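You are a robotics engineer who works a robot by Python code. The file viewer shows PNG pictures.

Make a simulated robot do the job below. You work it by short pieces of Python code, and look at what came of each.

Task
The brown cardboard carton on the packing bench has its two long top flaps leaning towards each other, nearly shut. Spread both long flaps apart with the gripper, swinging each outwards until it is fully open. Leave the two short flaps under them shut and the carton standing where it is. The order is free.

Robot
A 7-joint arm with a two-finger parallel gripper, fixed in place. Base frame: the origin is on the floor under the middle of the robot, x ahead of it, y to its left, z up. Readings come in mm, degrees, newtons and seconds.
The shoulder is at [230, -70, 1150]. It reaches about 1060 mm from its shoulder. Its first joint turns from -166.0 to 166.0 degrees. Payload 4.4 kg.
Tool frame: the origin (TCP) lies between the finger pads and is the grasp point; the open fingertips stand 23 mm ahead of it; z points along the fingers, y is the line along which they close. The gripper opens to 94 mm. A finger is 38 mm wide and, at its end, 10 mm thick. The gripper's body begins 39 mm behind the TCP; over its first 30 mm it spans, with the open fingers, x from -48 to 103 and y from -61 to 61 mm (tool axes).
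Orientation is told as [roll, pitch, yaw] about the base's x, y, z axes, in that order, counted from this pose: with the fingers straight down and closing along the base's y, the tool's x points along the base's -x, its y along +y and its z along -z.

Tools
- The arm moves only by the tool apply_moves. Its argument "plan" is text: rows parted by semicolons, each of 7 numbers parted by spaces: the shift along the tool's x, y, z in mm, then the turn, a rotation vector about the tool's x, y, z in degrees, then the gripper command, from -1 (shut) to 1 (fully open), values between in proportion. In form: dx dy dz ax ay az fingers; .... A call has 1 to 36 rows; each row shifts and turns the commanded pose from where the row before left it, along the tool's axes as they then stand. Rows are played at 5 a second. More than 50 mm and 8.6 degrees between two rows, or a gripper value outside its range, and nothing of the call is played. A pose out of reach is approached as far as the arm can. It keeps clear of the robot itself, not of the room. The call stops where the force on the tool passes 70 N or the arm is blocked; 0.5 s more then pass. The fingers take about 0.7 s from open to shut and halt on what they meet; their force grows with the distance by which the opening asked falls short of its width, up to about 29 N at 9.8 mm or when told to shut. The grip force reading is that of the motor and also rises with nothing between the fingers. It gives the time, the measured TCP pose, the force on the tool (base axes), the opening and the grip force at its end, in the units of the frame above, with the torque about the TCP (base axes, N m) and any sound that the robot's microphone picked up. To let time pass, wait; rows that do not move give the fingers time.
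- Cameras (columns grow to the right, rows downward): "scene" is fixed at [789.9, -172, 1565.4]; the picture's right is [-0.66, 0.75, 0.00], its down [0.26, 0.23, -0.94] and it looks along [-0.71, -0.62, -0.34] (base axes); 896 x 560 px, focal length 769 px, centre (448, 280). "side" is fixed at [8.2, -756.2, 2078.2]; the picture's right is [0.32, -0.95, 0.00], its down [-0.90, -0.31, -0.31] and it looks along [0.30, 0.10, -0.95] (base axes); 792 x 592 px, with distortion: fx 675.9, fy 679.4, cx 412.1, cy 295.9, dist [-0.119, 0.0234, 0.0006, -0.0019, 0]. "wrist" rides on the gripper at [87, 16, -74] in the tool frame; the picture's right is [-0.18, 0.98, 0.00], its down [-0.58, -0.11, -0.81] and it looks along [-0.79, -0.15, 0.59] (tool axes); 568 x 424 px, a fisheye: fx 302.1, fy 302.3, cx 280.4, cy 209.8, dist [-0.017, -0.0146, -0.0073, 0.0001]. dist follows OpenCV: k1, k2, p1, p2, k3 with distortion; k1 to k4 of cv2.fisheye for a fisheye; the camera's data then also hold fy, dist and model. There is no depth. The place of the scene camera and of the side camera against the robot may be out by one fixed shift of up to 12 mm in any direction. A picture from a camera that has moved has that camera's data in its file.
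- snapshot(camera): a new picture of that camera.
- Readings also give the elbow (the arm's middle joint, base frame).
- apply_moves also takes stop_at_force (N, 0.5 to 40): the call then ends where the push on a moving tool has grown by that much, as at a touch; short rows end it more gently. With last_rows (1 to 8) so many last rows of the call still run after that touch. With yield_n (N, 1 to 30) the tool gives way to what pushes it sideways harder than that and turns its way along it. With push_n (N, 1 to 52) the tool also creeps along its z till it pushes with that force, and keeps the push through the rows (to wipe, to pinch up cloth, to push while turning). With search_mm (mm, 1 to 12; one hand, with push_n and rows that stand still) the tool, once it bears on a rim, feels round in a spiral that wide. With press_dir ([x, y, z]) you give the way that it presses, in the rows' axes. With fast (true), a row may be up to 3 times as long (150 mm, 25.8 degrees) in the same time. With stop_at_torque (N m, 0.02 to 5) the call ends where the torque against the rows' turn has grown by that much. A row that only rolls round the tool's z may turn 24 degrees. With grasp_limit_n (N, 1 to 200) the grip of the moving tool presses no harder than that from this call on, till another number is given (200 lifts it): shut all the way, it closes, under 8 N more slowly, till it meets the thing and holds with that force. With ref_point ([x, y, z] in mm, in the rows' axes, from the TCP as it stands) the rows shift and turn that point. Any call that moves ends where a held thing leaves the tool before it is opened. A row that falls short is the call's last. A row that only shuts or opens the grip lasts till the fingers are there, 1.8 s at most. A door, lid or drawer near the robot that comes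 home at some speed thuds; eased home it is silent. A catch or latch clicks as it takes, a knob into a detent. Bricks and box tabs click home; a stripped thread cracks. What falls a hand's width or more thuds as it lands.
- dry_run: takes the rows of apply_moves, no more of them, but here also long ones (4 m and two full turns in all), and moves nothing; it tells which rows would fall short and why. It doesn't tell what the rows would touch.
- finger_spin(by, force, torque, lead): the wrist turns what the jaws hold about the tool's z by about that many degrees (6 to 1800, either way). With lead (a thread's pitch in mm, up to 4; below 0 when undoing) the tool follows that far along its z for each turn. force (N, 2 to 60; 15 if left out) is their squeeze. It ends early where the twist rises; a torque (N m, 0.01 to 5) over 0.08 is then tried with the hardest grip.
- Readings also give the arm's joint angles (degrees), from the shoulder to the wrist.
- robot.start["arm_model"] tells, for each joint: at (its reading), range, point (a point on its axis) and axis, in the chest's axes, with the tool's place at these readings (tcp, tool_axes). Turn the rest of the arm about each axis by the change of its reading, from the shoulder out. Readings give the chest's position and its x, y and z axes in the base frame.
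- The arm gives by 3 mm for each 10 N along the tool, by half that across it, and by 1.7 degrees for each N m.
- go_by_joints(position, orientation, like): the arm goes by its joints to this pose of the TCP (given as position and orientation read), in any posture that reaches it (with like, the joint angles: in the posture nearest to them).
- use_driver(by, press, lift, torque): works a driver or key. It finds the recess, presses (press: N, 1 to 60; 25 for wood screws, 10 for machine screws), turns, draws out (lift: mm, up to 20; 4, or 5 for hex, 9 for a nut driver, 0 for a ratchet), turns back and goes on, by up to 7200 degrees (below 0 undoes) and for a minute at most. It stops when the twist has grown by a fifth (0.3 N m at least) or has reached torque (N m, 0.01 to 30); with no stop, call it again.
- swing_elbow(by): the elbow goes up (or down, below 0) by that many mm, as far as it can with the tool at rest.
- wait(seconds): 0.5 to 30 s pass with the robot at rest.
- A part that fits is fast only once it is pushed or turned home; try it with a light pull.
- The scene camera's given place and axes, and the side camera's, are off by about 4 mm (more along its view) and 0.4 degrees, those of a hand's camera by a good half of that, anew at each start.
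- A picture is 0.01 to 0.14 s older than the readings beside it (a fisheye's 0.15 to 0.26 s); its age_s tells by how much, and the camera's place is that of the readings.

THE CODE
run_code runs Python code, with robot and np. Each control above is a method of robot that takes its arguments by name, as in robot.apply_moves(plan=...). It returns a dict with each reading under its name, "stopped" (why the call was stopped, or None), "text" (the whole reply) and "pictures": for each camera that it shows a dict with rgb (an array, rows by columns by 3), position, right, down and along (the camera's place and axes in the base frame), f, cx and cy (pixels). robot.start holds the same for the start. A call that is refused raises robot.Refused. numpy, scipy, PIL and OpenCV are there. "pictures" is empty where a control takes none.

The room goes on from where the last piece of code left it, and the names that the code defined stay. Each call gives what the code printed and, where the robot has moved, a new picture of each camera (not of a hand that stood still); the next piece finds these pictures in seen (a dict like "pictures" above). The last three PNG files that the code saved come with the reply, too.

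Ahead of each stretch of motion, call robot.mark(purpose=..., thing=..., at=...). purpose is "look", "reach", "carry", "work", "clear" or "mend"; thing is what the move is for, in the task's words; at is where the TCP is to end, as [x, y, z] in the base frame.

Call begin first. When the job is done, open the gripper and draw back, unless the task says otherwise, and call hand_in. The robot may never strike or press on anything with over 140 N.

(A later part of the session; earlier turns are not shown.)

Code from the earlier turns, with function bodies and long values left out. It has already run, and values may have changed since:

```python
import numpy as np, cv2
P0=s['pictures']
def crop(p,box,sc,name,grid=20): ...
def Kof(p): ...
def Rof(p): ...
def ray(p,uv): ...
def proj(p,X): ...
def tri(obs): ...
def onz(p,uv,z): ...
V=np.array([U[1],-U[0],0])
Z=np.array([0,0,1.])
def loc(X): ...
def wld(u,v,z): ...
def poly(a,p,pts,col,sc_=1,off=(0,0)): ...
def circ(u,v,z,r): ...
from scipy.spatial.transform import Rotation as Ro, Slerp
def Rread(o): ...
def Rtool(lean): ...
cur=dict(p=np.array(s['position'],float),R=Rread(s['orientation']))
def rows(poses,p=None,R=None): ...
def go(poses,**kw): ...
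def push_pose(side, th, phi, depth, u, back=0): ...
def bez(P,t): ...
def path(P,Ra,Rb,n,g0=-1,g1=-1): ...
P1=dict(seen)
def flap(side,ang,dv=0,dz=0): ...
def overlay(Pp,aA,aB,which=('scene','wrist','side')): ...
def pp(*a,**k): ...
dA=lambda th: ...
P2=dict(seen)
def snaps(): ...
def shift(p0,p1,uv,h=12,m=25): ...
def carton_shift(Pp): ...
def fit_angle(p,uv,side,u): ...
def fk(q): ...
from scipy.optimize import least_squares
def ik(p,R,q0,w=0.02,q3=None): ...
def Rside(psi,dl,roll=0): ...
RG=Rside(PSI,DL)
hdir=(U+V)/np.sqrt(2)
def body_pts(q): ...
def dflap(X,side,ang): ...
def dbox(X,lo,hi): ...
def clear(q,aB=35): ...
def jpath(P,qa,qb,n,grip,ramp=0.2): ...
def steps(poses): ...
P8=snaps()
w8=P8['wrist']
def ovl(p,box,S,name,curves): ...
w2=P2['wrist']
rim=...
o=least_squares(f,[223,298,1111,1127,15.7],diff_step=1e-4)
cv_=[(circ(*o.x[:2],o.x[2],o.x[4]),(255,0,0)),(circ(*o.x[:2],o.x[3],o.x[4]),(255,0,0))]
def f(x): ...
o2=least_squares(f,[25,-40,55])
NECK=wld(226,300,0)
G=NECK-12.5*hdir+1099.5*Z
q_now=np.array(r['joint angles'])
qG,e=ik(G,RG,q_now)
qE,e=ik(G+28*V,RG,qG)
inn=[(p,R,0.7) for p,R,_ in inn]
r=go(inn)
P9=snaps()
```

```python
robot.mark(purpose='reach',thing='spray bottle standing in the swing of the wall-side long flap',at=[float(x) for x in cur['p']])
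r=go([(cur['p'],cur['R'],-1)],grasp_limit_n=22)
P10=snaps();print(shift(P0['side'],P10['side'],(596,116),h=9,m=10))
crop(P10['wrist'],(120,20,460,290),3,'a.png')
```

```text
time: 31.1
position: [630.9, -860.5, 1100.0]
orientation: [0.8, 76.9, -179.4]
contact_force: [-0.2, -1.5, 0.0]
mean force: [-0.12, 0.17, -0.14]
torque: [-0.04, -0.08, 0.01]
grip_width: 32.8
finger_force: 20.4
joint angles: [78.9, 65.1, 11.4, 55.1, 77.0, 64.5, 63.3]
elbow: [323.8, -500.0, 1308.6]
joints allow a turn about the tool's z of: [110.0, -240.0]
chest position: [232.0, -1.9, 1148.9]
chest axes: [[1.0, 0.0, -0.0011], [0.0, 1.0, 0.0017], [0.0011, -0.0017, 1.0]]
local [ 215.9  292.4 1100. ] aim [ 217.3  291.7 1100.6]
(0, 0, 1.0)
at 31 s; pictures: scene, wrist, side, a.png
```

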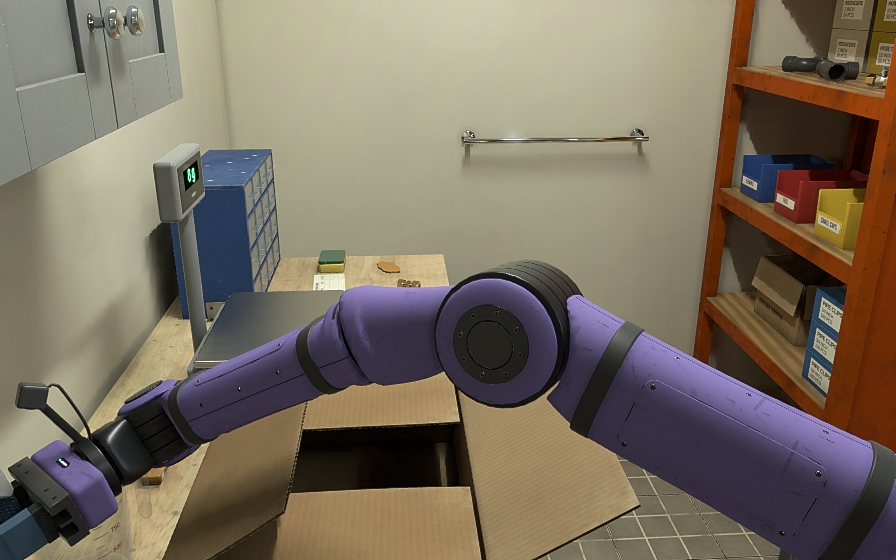

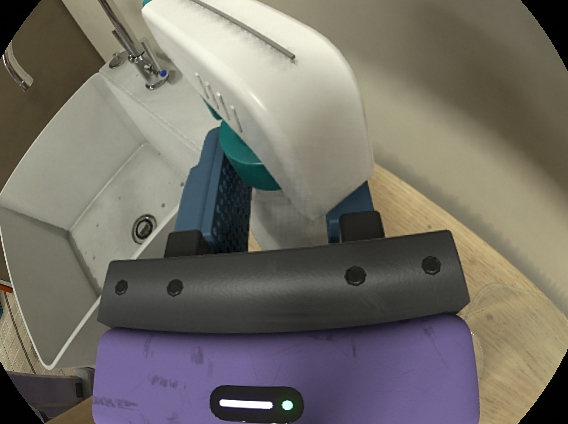

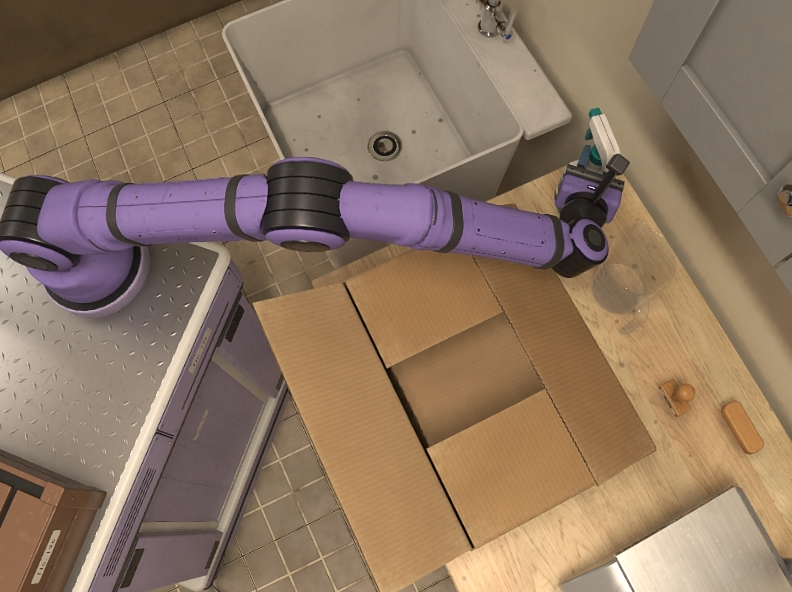

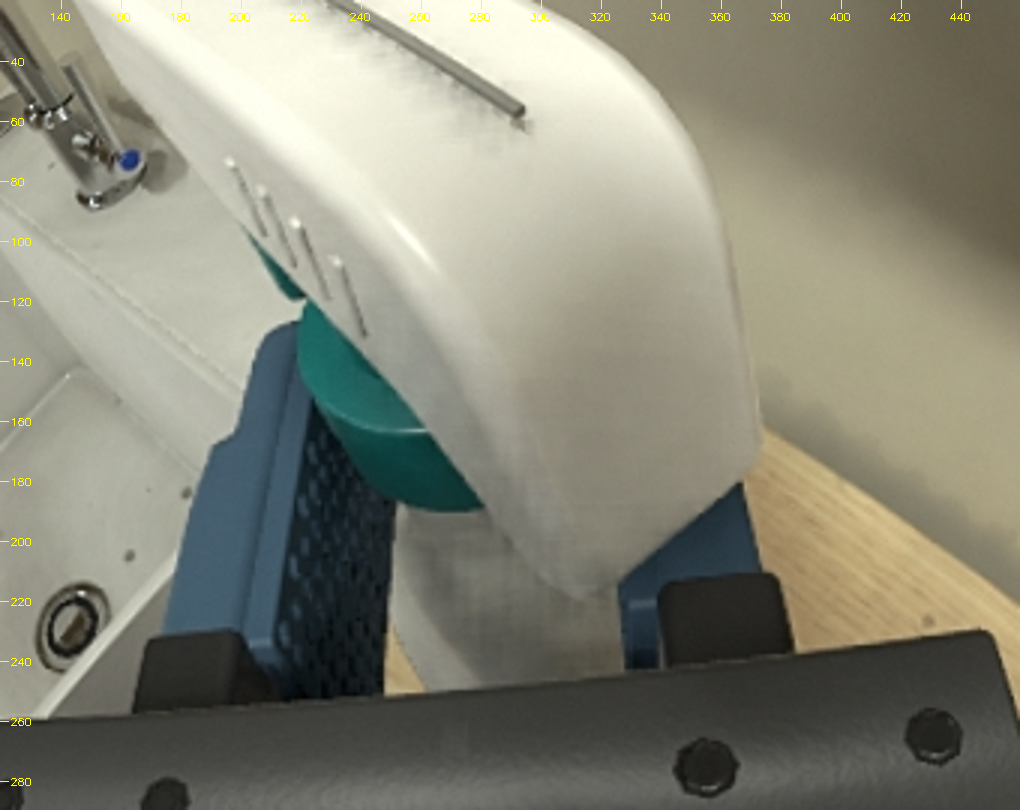

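```python
G0=cur['p'].copy();RH=cur['R'].copy();GE=G0+28*V
robot.mark(purpose='carry',thing='spray bottle standing in the swing of the wall-side long flap',at=[float(x) for x in GE])
r=go([(G0+z*Z,RH,-1) for z in (2,5,8,10)],stop_at_force=12)
P11=snaps();print(shift(P10['wrist'],P11['wrist'],(290,56),h=14,m=25),shift(P0['side'],P11['side'],(596,116),h=9,m=10))
crop(P11['wrist'],(120,20,460,290),3,'a.png')
```

```text
time: 32.3
position: [631.2, -858.6, 1109.6]
orientation: [0.7, 76.6, -179.7]
contact_force: [-0.1, -0.5, -7.2]
torque: [0.0, 0.13, -0.02]
grip_width: 32.8
finger_force: 20.4
joint angles: [78.8, 64.2, 11.3, 55.4, 76.7, 64.5, 64.0]
elbow: [323.2, -499.0, 1315.3]
joints allow a turn about the tool's z of: [100.0, -240.0]
chest position: [232.2, -2.1, 1148.8]
chest axes: [[1.0, 0.0, -0.0012], [0.0, 1.0, 0.0019], [0.0012, -0.0019, 1.0]]
local [ 217.4  291.2 1109.6] aim [ 215.9  292.4 1110. ]
(0, 0, 1.0) (1, -3, 0.98)
at 32 s; pictures: scene, wrist, side, a.png
```

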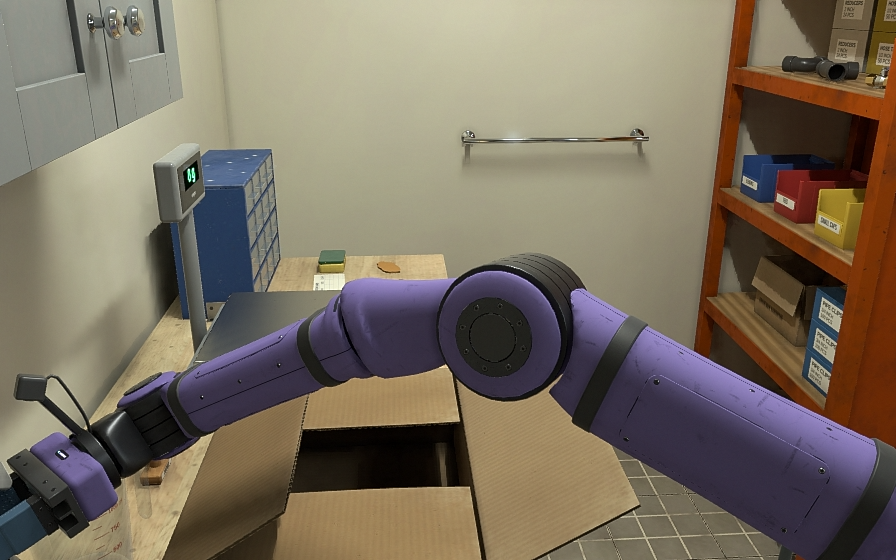

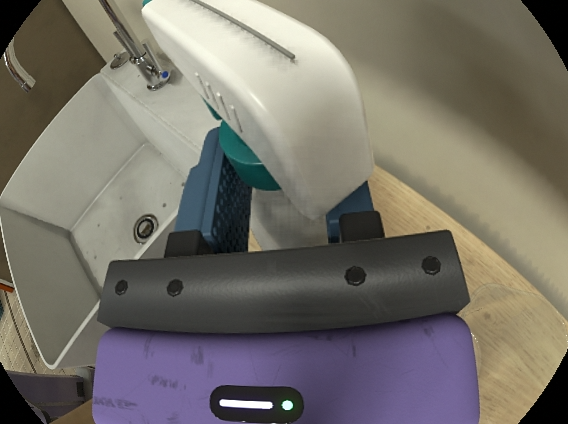

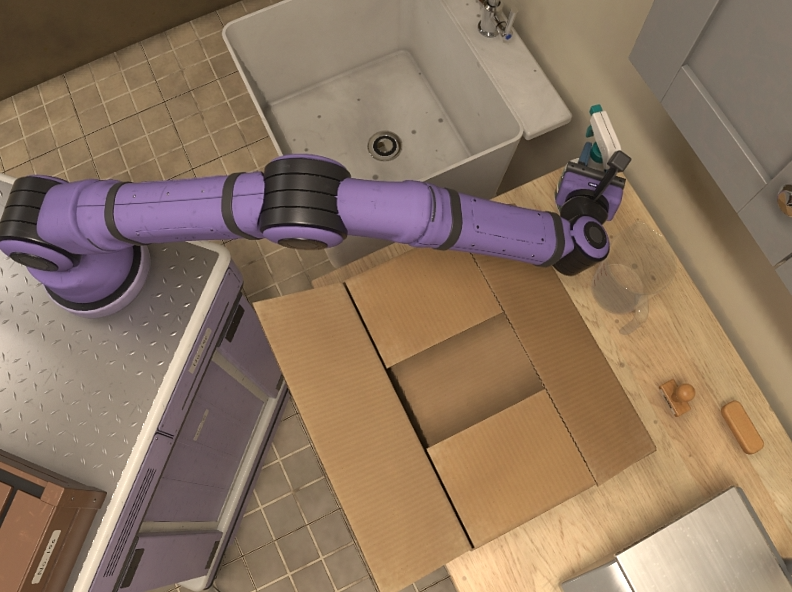

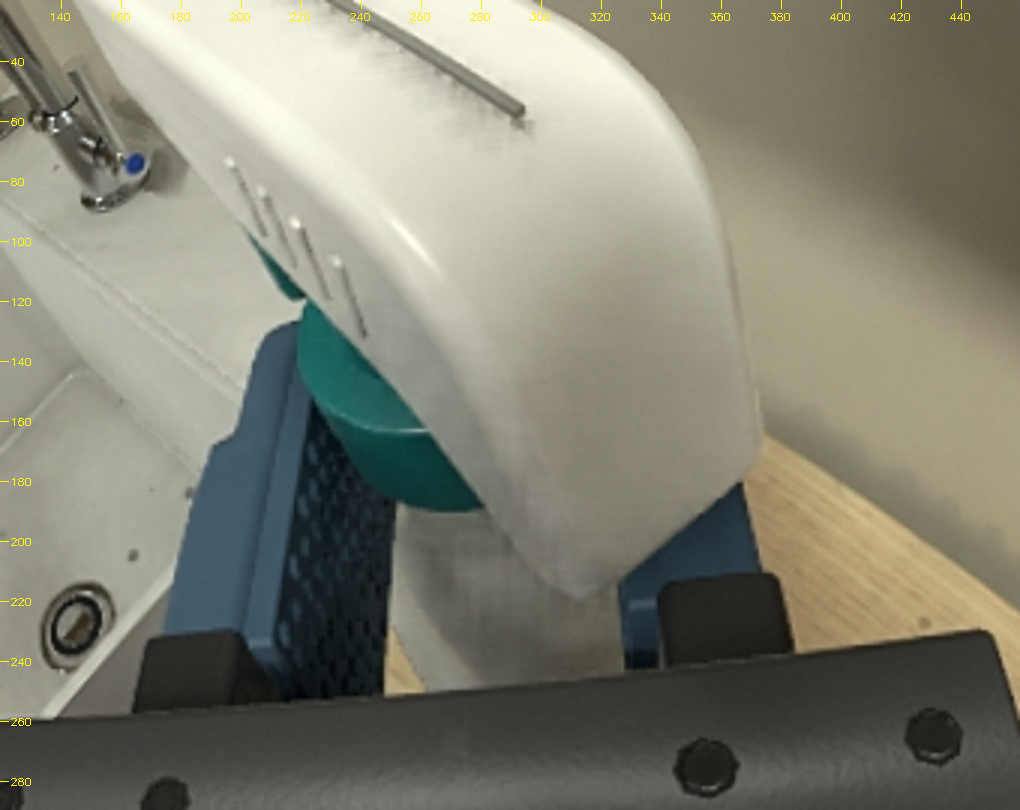

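```python
cur['p']=G0+10*Z;cur['R']=RH
mv=[(G0+v*V+z*Z,RH,-1) for v,z in ((3,10),(9,10),(16,10),(23,9),(27,7),(28,4),(28,1.5),(28,0),(28,-0.5),(28,-0.5),(28,-0.5),(28,-0.5))]
r=go(mv)
```

```text
time: 34.8
position: [651.5, -878.1, 1100.8]
orientation: [1.1, 77.1, -179.2]
contact_force: [-0.1, 0.4, -2.5]
mean force: [0.73, -0.1, -2.65]
torque: [-0.06, 0.11, 0.01]
grip_width: 32.8
finger_force: 20.3
joint angles: [76.9, 69.3, 10.7, 45.9, 75.6, 65.1, 68.4]
elbow: [341.7, -511.7, 1276.2]
joints allow a turn about the tool's z of: [100.0, -240.0]
chest position: [232.1, -2.0, 1148.8]
chest axes: [[1.0, 0.0, -0.0011], [0.0, 1.0, 0.0017], [0.0011, -0.0017, 1.0]]
local [ 218.   319.4 1100.8] aim [ 215.9  320.4 1099.5]
at 35 s; pictures: scene, wrist, side
```

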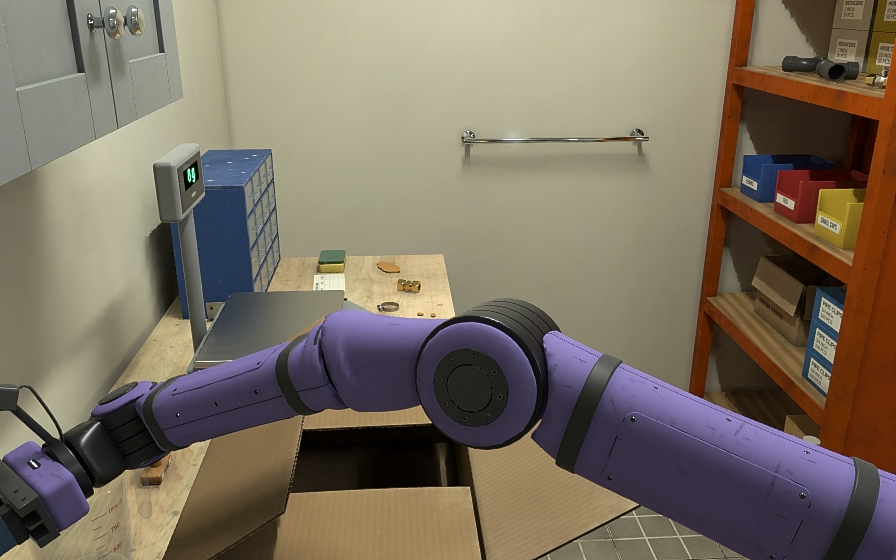

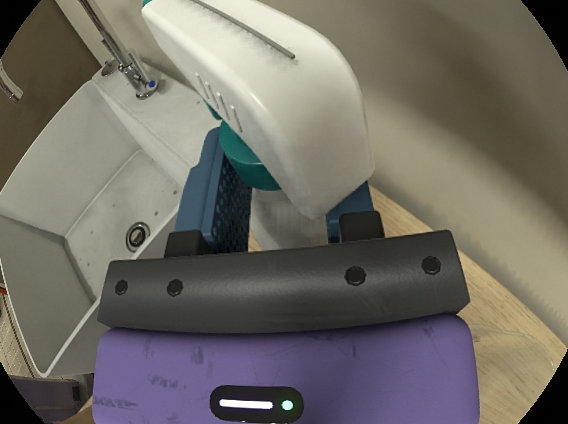

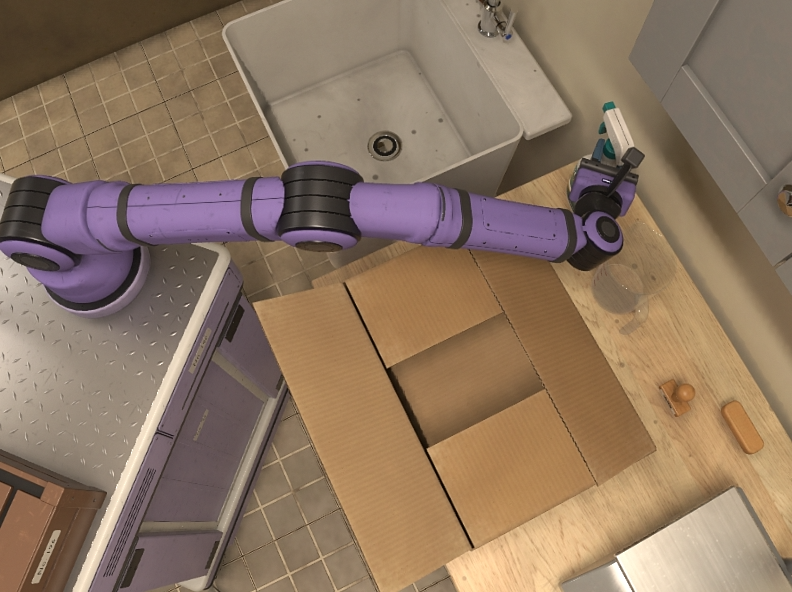

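```python
FL=Ro.from_euler('z',180,degrees=True).as_matrix()
OFF=-4.5*V-2*Z;UB=40;PH=55
def pb(th,d,back=0):
    p,R,g=pp(1,th,PH,d,UB,back=back);return p,R@FL,g
robot.mark(purpose='clear',thing='spray bottle standing in the swing of the wall-side long flap',at=[float(x) for x in cur['p']-62*RG[:,2]+6*Z])
p0=cur['p']-0.7*Z;Rr=cur['R']
r=go([(p0,Rr,-1),(p0,Rr,0.6)]+[(p0-d*RG[:,2]+z*Z,Rr,0.6) for d,z in ((4,0),(13,0),(26,0),(40,1),(53,3),(62,6))])
q_now=np.array(r['joint angles'])
pI,RB,_=pb(34.6,40,back=8)
qI,e=ik(pI,RB,np.array([90,40,10,85,30,50,30.]),q3=10);print(qI,e)
toF,qs=jpath([cur['p'],wld(120,215,1195),wld(55,-10,1290),pI-125*RB[:,2],pI-70*RB[:,2],pI],q_now,qI,22,lambda w:0.6 if w<0.12 else -1,0.25)
toF[-1]=(pI,RB,-1);print(steps(toF))
def tipclear(p,R): return min(dflap(p+R@np.array([x,y,z]),1,34.6) for x in(-19,19) for y in(-13,13) for z in (23,10,0,-10,-20,-30))
for (p,R,g),q in list(zip(toF,qs)): print(loc(p),q,round(tipclear(p,R)),{k:round(v) for k,v in clear(q).items()})
q=qI
for th in (35,60,90,120,150):
    q,e=ik(*pb(th,dA(th))[:2],q);print(th,loc(pb(th,dA(th))[0]),q,round(e,1),{k:round(v) for k,v in clear(q,th).items()})
print(robot.dry_run(plan=rows(toF+[pb(th,dA(th)) for th in (35,60,90,120,154)]))['text'])
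```

```text
time: 37.0
position: [590.4, -878.6, 1118.3]
orientation: [1.1, 76.9, -179.3]
contact_force: [-0.6, -0.1, 0.5]
torque: [-0.06, 0.02, 0.01]
grip_width: 75.9
finger_force: 0.0
joint angles: [81.4, 65.2, 10.7, 52.0, 75.1, 68.0, 66.2]
elbow: [303.1, -504.7, 1308.8]
joints allow a turn about the tool's z of: [100.0, -240.0]
chest position: [232.0, -1.9, 1148.9]
chest axes: [[1.0, 0.0001, -0.001], [-0.0001, 1.0, 0.0016], [0.001, -0.0016, 1.0]]
local [ 174.4  276.6 1118.3] aim [ 175.3  276.7 1120. ]
[96.2 37.2 10.  95.3 40.7 27.8 12.4] 0.006510245327545336
(np.float64(27.309333510878428), np.float64(5.439127073774057))
[ 173.   275.  1120.2] [81.5 65.1 10.7 52.2 74.9 67.7 65.9] 110 {'A': 145, 'B': 39, 'cab': 174, 'jug': 31, 'bot': 18}
[ 169.5  270.6 1125.2] [81.9 64.  10.7 53.4 74.3 67.1 65. ] 110 {'A': 150, 'B': 42, 'cab': 168, 'jug': 35, 'bot': 22}
[ 163.9  262.6 1133.1] [82.5 62.2 10.7 55.4 73.3 66.  63.5] 110 {'A': 159, 'B': 47, 'cab': 158, 'jug': 44, 'bot': 29}
[ 156.4  250.6 1143.5] [83.5 59.6 10.6 58.3 72.  64.4 61.4] 111 {'A': 172, 'B': 53, 'cab': 146, 'jug': 58, 'bot': 36}
[ 147.4  234.1 1155.8] [84.6 56.4 10.6 62.  70.3 62.4 58.7] 113 {'A': 189, 'B': 59, 'cab': 134, 'jug': 79, 'bot': 45}
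[ 137.2  213.2 1169.1] [86.  52.8 10.6 66.2 68.2 60.  55.5] 113 {'A': 210, 'B': 65, 'cab': 126, 'jug': 98, 'bot': 59}
[ 127.2  191.  1181.4] [87.5 49.2 10.5 70.3 66.2 57.6 52.2] 112 {'A': 230, 'B': 75, 'cab': 123, 'jug': 113, 'bot': 80}
[ 117.5  168.  1192.4] [88.9 45.8 10.5 74.1 64.1 55.1 49. ] 109 {'A': 251, 'B': 74, 'cab': 128, 'jug': 130, 'bot': 103}
[ 108.   144.2 1202. ] [90.3 42.5 10.4 77.8 62.  52.7 45.7] 103 {'A': 255, 'B': 68, 'cab': 138, 'jug': 149, 'bot': 128}
[  98.6  119.9 1210.1] [91.8 39.5 10.4 81.3 59.9 50.3 42.5] 96 {'A': 251, 'B': 62, 'cab': 152, 'jug': 169, 'bot': 153}
[  89.3   95.  1216.5] [93.2 36.6 10.4 84.6 57.8 47.8 39.2] 87 {'A': 241, 'B': 60, 'cab': 171, 'jug': 189, 'bot': 178}
[  80.    69.7 1220.7] [94.8 33.9 10.3 87.8 55.7 45.4 36. ] 76 {'A': 230, 'B': 48, 'cab': 191, 'jug': 209, 'bot': 202}
[  70.7   44.1 1222. ] [96.3 31.5 10.3 90.9 53.6 43.  32.7] 64 {'A': 214, 'B': 39, 'cab': 214, 'jug': 228, 'bot': 226}
[  61.2   18.7 1218.7] [97.9 29.7 10.2 93.9 51.6 40.5 29.5] 56 {'A': 198, 'B': 43, 'cab': 239, 'jug': 245, 'bot': 249}
[  51.9   -4.2 1207.6] [99.3 28.7 10.2 96.5 49.5 38.1 26.2] 53 {'A': 178, 'B': 55, 'cab': 263, 'jug': 255, 'bot': 269}
[  44.6  -16.6 1185.1] [99.9 29.4 10.1 98.  47.4 35.7 22.9] 44 {'A': 155, 'B': 58, 'cab': 284, 'jug': 250, 'bot': 278}
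[  41.2  -13.4 1159.2] [99.3 31.5 10.1 98.  45.4 33.3 19.8] 21 {'A': 138, 'B': 34, 'cab': 297, 'jug': 233, 'bot': 274}
[  40.3   -4.2 1139. ] [98.3 33.5 10.1 97.2 43.7 31.3 17.1] 3 {'A': 130, 'B': 21, 'cab': 301, 'jug': 215, 'bot': 265}
[  40.     4.8 1124.3] [97.4 35.1 10.  96.5 42.3 29.8 15.1] 6 {'A': 129, 'B': 15, 'cab': 302, 'jug': 200, 'bot': 256}
[  40.    11.7 1114.1] [96.8 36.2 10.  95.9 41.4 28.7 13.6] 7 {'A': 130, 'B': 12, 'cab': 303, 'jug': 190, 'bot': 250}
[  40.    15.9 1108.1] [96.4 36.9 10.  95.5 40.9 28.1 12.7] 8 {'A': 131, 'B': 9, 'cab': 303, 'jug': 184, 'bot': 246}
[  40.    17.3 1106. ] [96.2 37.2 10.  95.3 40.7 27.8 12.4] 8 {'A': 131, 'B': 9, 'cab': 303, 'jug': 182, 'bot': 245}
35 [  40.    25.7 1109.9] [95.1 37.4  9.3 94.1 40.1 28.5 13.8] 0.0 {'A': 140, 'B': 17, 'cab': 294, 'jug': 176, 'bot': 237}
60 [  40.    71.  1160.2] [89.  37.5  4.4 85.3 35.5 34.9 23.5] 0.0 {'A': 206, 'B': 26, 'cab': 228, 'jug': 164, 'bot': 200}
90 [  40.   133.5 1181. ] [83.3 42.2  0.8 73.3 32.1 40.1 31.8] 0.0 {'A': 269, 'B': 27, 'cab': 166, 'jug': 144, 'bot': 156}
120 [  40.   198.  1163.7] [79.3 50.3 -1.5 60.3 30.2 43.5 37.8] 0.0 {'A': 232, 'B': 14, 'cab': 120, 'jug': 92, 'bot': 115}
150 [  40.   245.2 1116.5] [77.1 59.  -2.6 49.6 29.5 44.7 40.9] 0.0 {'A': 186, 'B': 3, 'cab': 125, 'jug': 25, 'bot': 61}
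every row is in reach
at 37 s; pictures: scene, wrist, side
```

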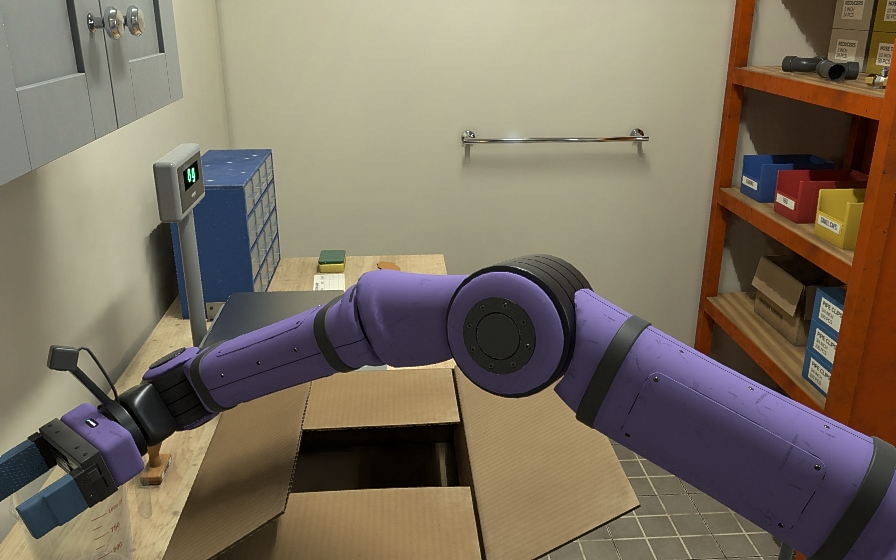

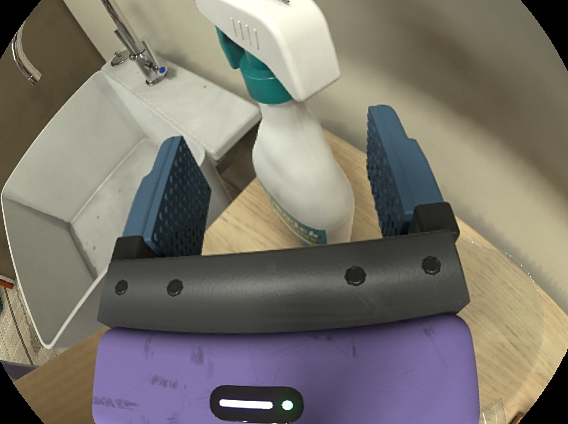

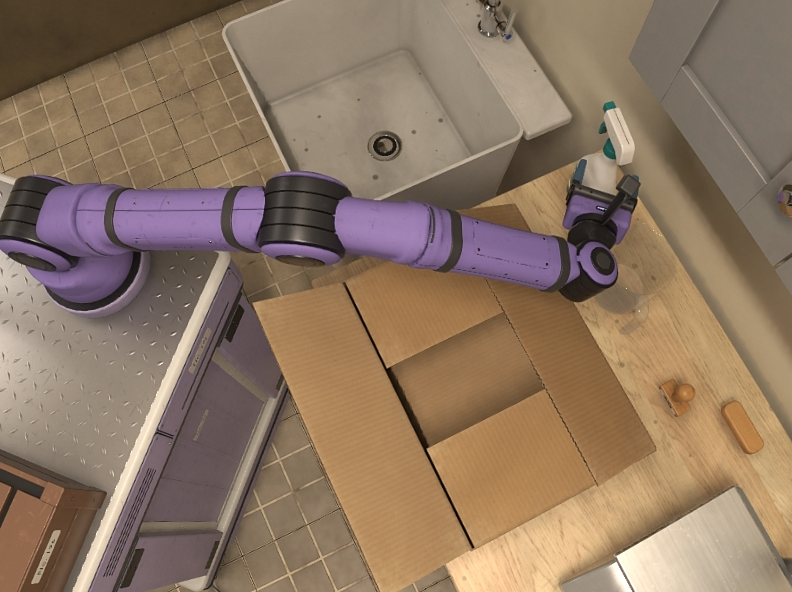

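```python
P12=dict(seen)
nB=np.sin(np.radians(PH))*V+np.cos(np.radians(PH))*Z
toF,qs=jpath([cur['p'],wld(120,215,1190),wld(55,-10,1275),pI-125*RB[:,2]-30*nB,pI-55*RB[:,2]-22*nB,pI],q_now,qI,22,lambda w:0.6 if w<0.12 else -1,0.25)
toF[-1]=(pI,RB,-1);print(steps(toF))
tc=[round(tipclear(p,R)) for p,R,g in toF];cb=[round(clear(q)['B']) for q in qs];print(tc,cb)
if min(tc)>=7 and min(cb[:15])>20:
    robot.mark(purpose='reach',thing='long flap on the wall side',at=[float(x) for x in pI])
    r=go(toF)
```

```text
(np.float64(27.260650579845255), np.float64(5.331240236699317))
[110, 109, 109, 110, 110, 109, 106, 102, 95, 86, 75, 63, 49, 43, 46, 42, 24, 14, 13, 10, 9, 8] [39, 42, 46, 51, 56, 61, 71, 68, 60, 53, 49, 35, 27, 38, 54, 48, 22, 9, 8, 8, 8, 9]
time: 41.7
position: [308.6, -792.7, 1106.5]
orientation: [35.2, 0.0, -134.4]
contact_force: [0.8, -0.4, 0.9]
torque: [0.0, 0.02, 0.03]
grip_width: 0.0
finger_force: 9.8
joint angles: [87.2, 37.0, -3.3, 95.2, 53.7, 32.9, 2.6]
elbow: [242.2, -382.9, 1500.0]
joints allow a turn about the tool's z of: [180.0, -260.0]
chest position: [231.7, -1.5, 1148.9]
chest axes: [[1.0, 0.0, -0.0008], [0.0, 1.0, 0.0013], [0.0008, -0.0013, 1.0]]
local [  35.5   16.8 1106.5] aim [  40.    17.3 1106. ]
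at 42 s; pictures: scene, wrist, side
```

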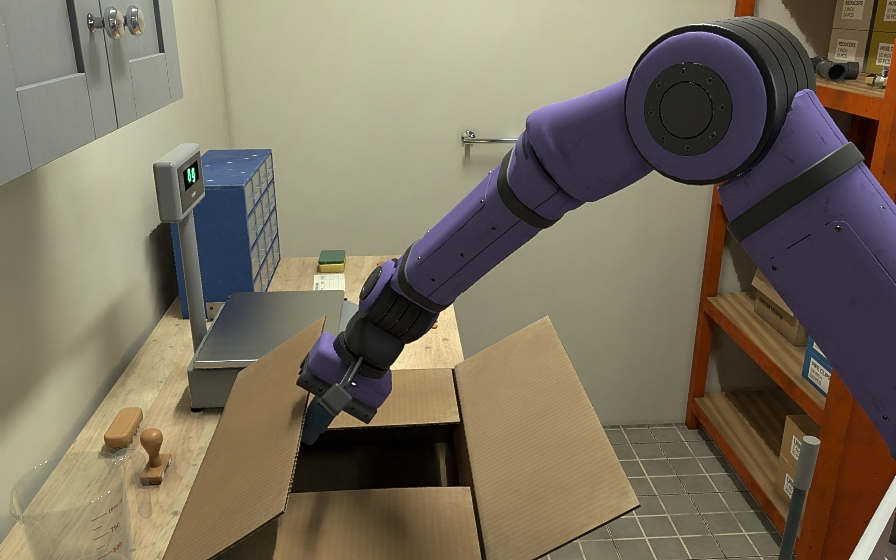

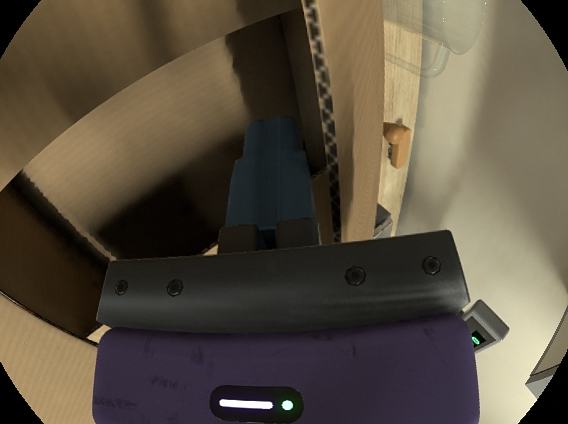

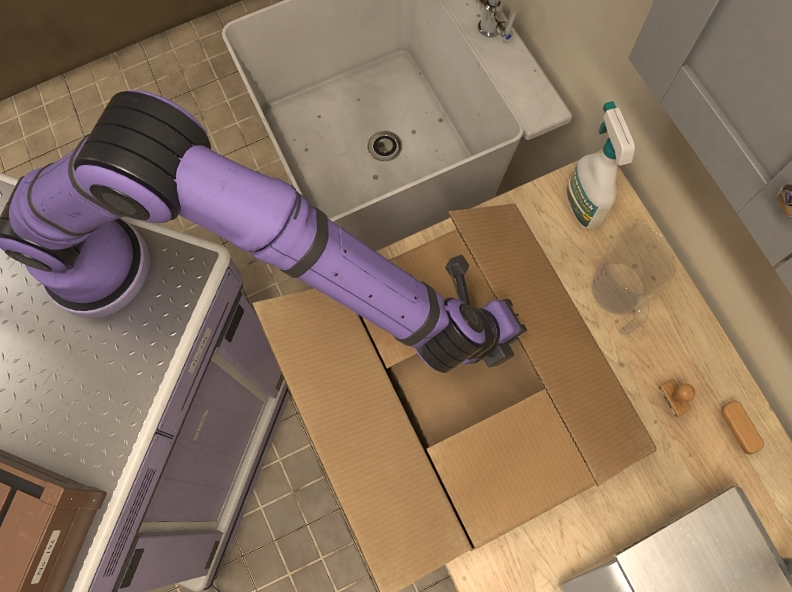

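```python
P13=dict(seen);UB=36
ths=[36.5,39.5,43.5]+list(np.arange(48.5,130,5.4))+[133.5,136.5,138]
arc=[pb(34.6,40,back=3)]+[pb(th,min(40,dA(th))) for th in ths]
robot.mark(purpose='work',thing='long flap on the wall side',at=[float(x) for x in pb(150,32)[0]])
r=go(arc)
P14=snaps()
def chk(Pp): return dict(Afar=shift(P13['scene'],Pp['scene'],(456,370)),Anear=shift(P13['side'],Pp['side'],(472,548)),Bfar=shift(P13['side'],Pp['side'],(428,447)),bottle=shift(P13['side'],Pp['side'],(611,110),h=9,m=10))
print(chk(P14))
overlay(P14,150,138,('scene',));crop(P14['side'],(480,80,700,260),5,'b.png')
```

```text
time: 46.8
position: [460.8, -942.2, 1137.0]
orientation: [35.0, 0.1, -135.5]
contact_force: [0.3, 0.2, -0.4]
torque: [-0.03, -0.04, 0.02]
grip_width: 0.0
finger_force: 10.5
joint angles: [72.9, 56.3, -13.9, 53.2, 41.8, 47.3, 35.1]
elbow: [341.0, -464.9, 1377.7]
joints allow a turn about the tool's z of: [140.0, -240.0]
chest position: [231.9, -1.8, 1148.9]
chest axes: [[1.0, 0.0, -0.001], [0.0, 1.0, 0.0016], [0.001, -0.0016, 1.0]]
local [  37.7  230.1 1137. ] aim [  36.   229.3 1138.3]
{'Afar': (0, 0, 1.0), 'Anear': (0, 0, 1.0), 'Bfar': (0, 0, 1.0), 'bottle': (0, 0, 1.0)}
at 47 s; pictures: scene, wrist, side, a.png, b.png
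```

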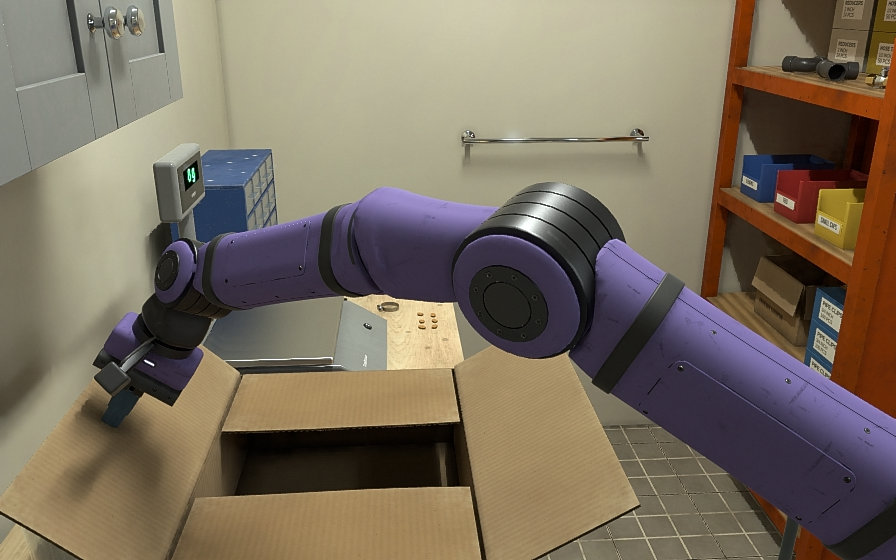

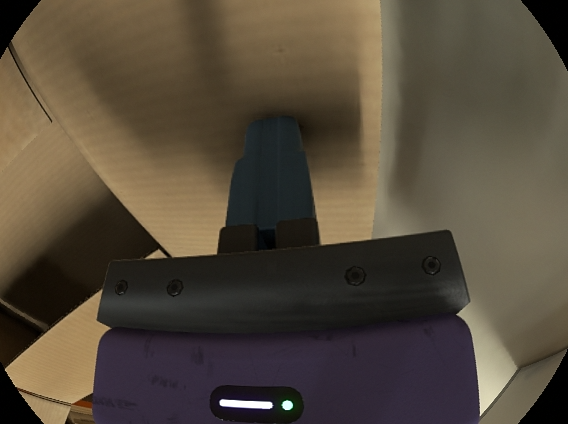

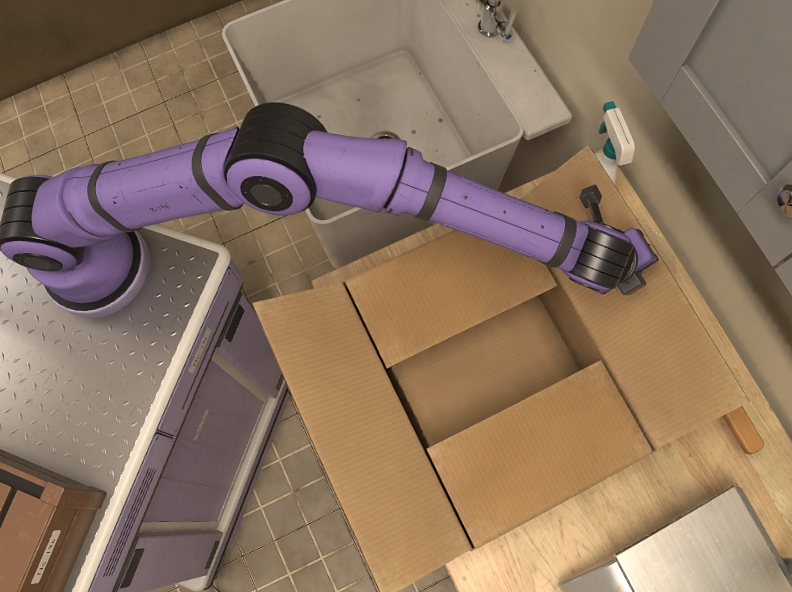

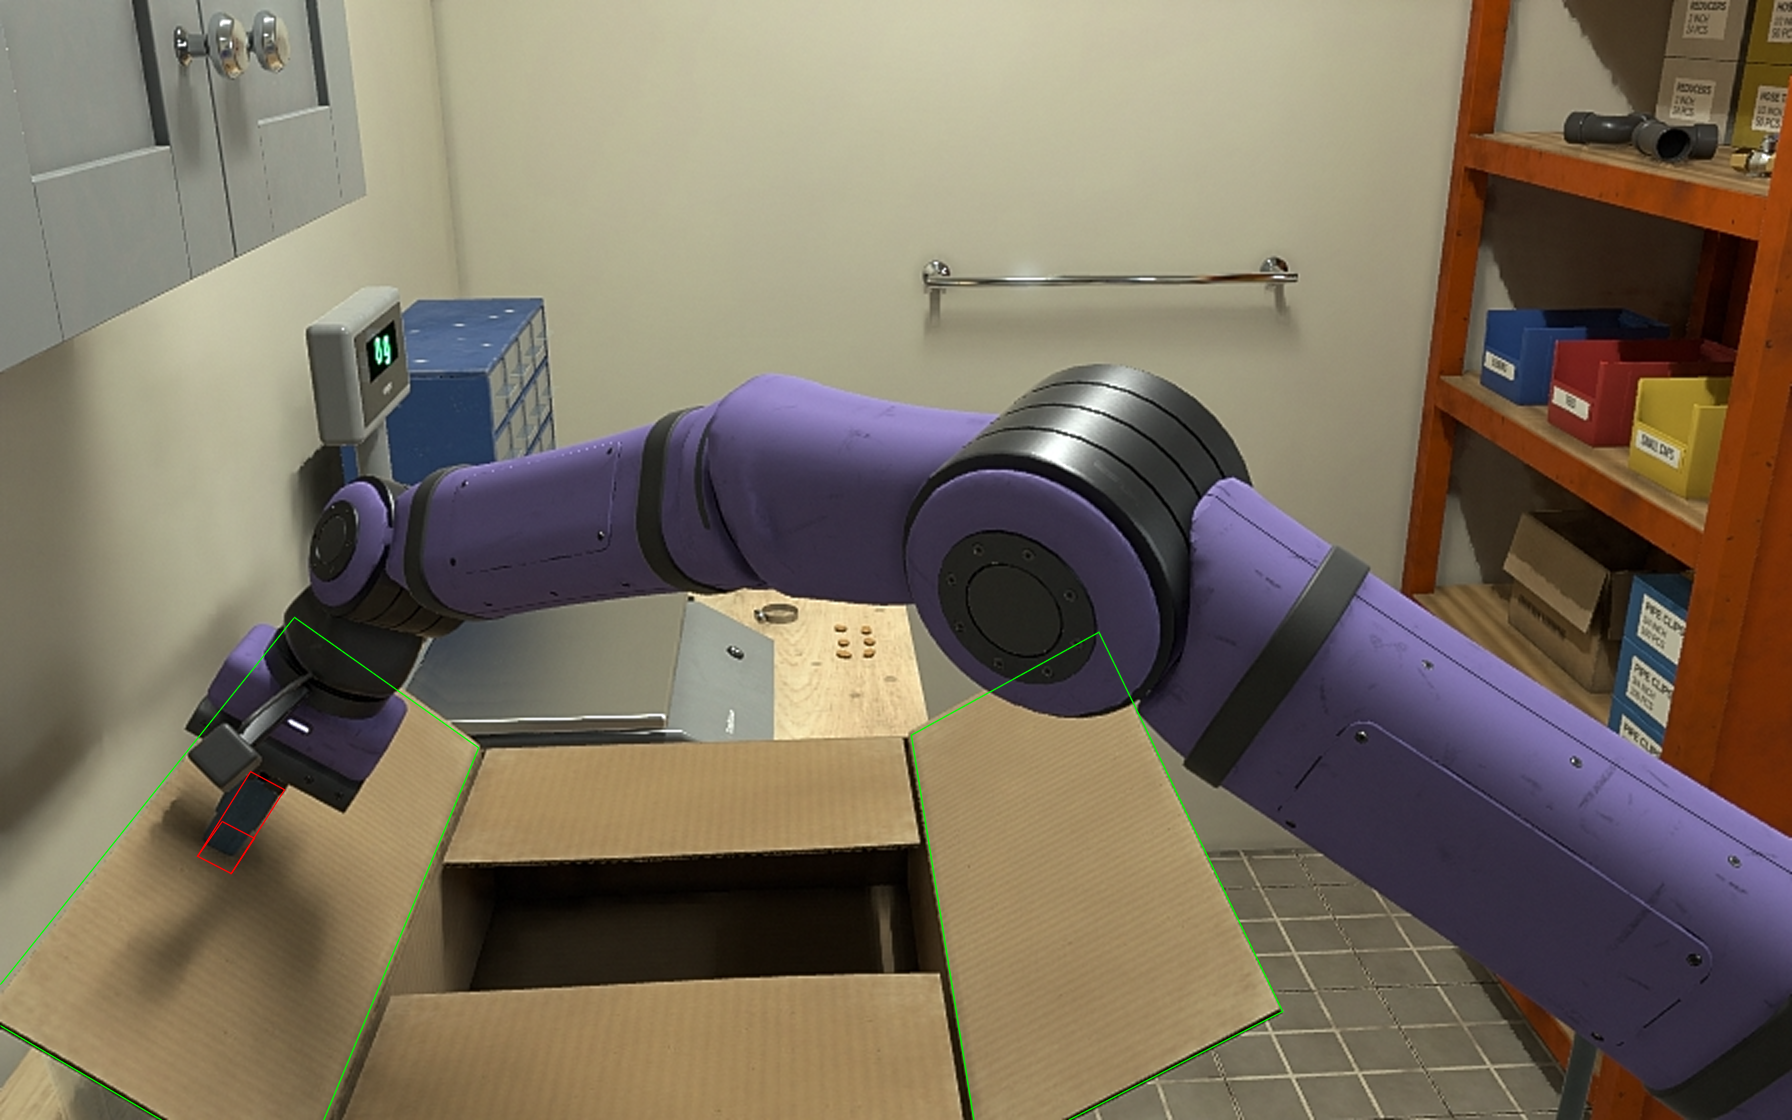

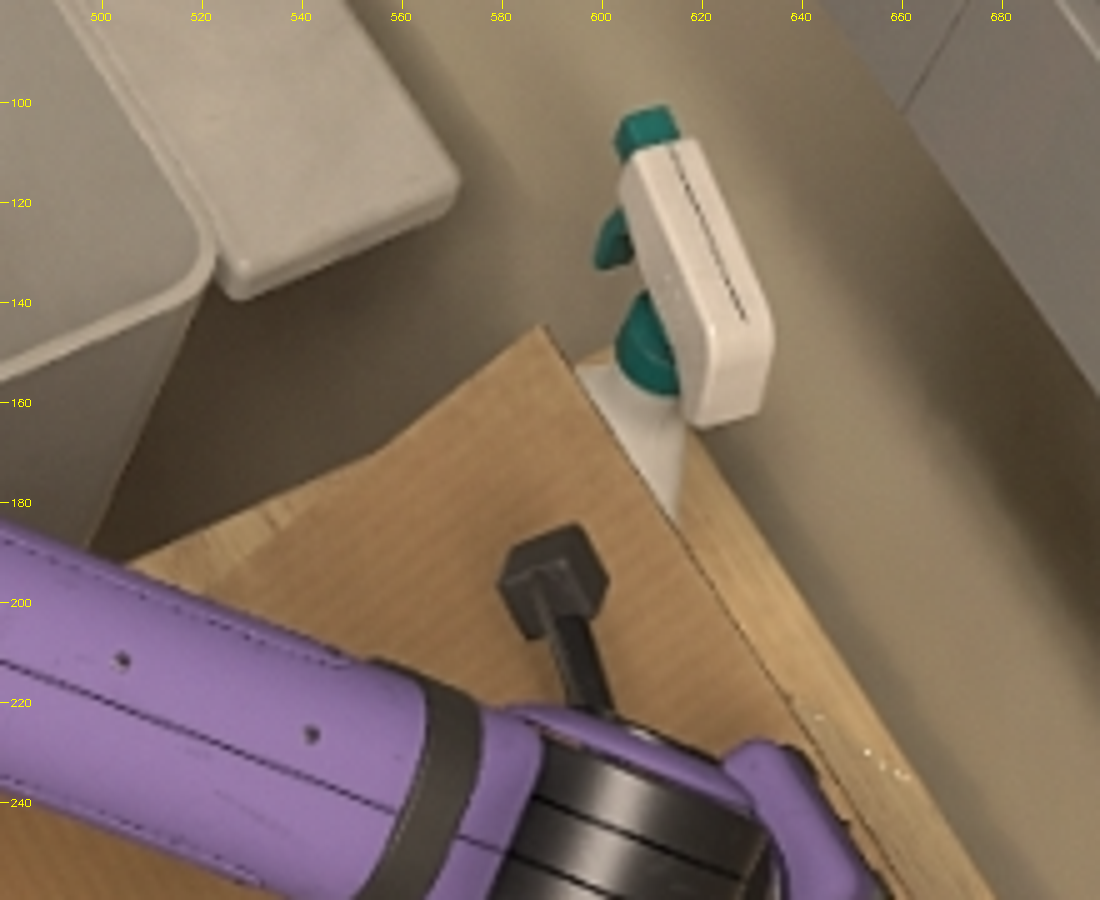

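```python
cur['p'],cur['R']=arc[-1][0],arc[-1][1]
arc2=[pb(th,32) for th in (140,142,144,146,147.5,149,150,151,152,153,154)]
r=go(arc2,stop_at_force=2.5)
P15=snaps();print(chk(P15))
overlay(P15,150,150,('scene',));crop(P15['side'],(480,80,700,260),5,'b.png')
```

```text
time: 48.9
position: [470.6, -953.7, 1116.1]
orientation: [34.9, 0.1, -135.3]
contact_force: [-0.3, 0.0, 0.5]
torque: [0.0, 0.0, -0.01]
grip_width: 0.0
finger_force: 9.2
joint angles: [72.8, 59.5, -13.9, 49.5, 41.7, 47.3, 36.2]
elbow: [345.3, -474.9, 1350.1]
joints allow a turn about the tool's z of: [140.0, -240.0]
chest position: [232.0, -1.9, 1148.9]
chest axes: [[1.0, 0.0, -0.001], [0.0, 1.0, 0.0016], [0.001, -0.0016, 1.0]]
stopped in row 8: the force on the tool changed by as much as was asked; the commanded pose now lies on the row's line, as far along as the tool got
local [  36.5  245.2 1116.1] aim [  36.   249.4 1108.5]
{'Afar': (0, 0, 0.88), 'Anear': (0, 0, 1.0), 'Bfar': (0, 0, 1.0), 'bottle': (0, 0, 1.0)}
at 49 s; pictures: scene, wrist, side, a.png, b.png
```

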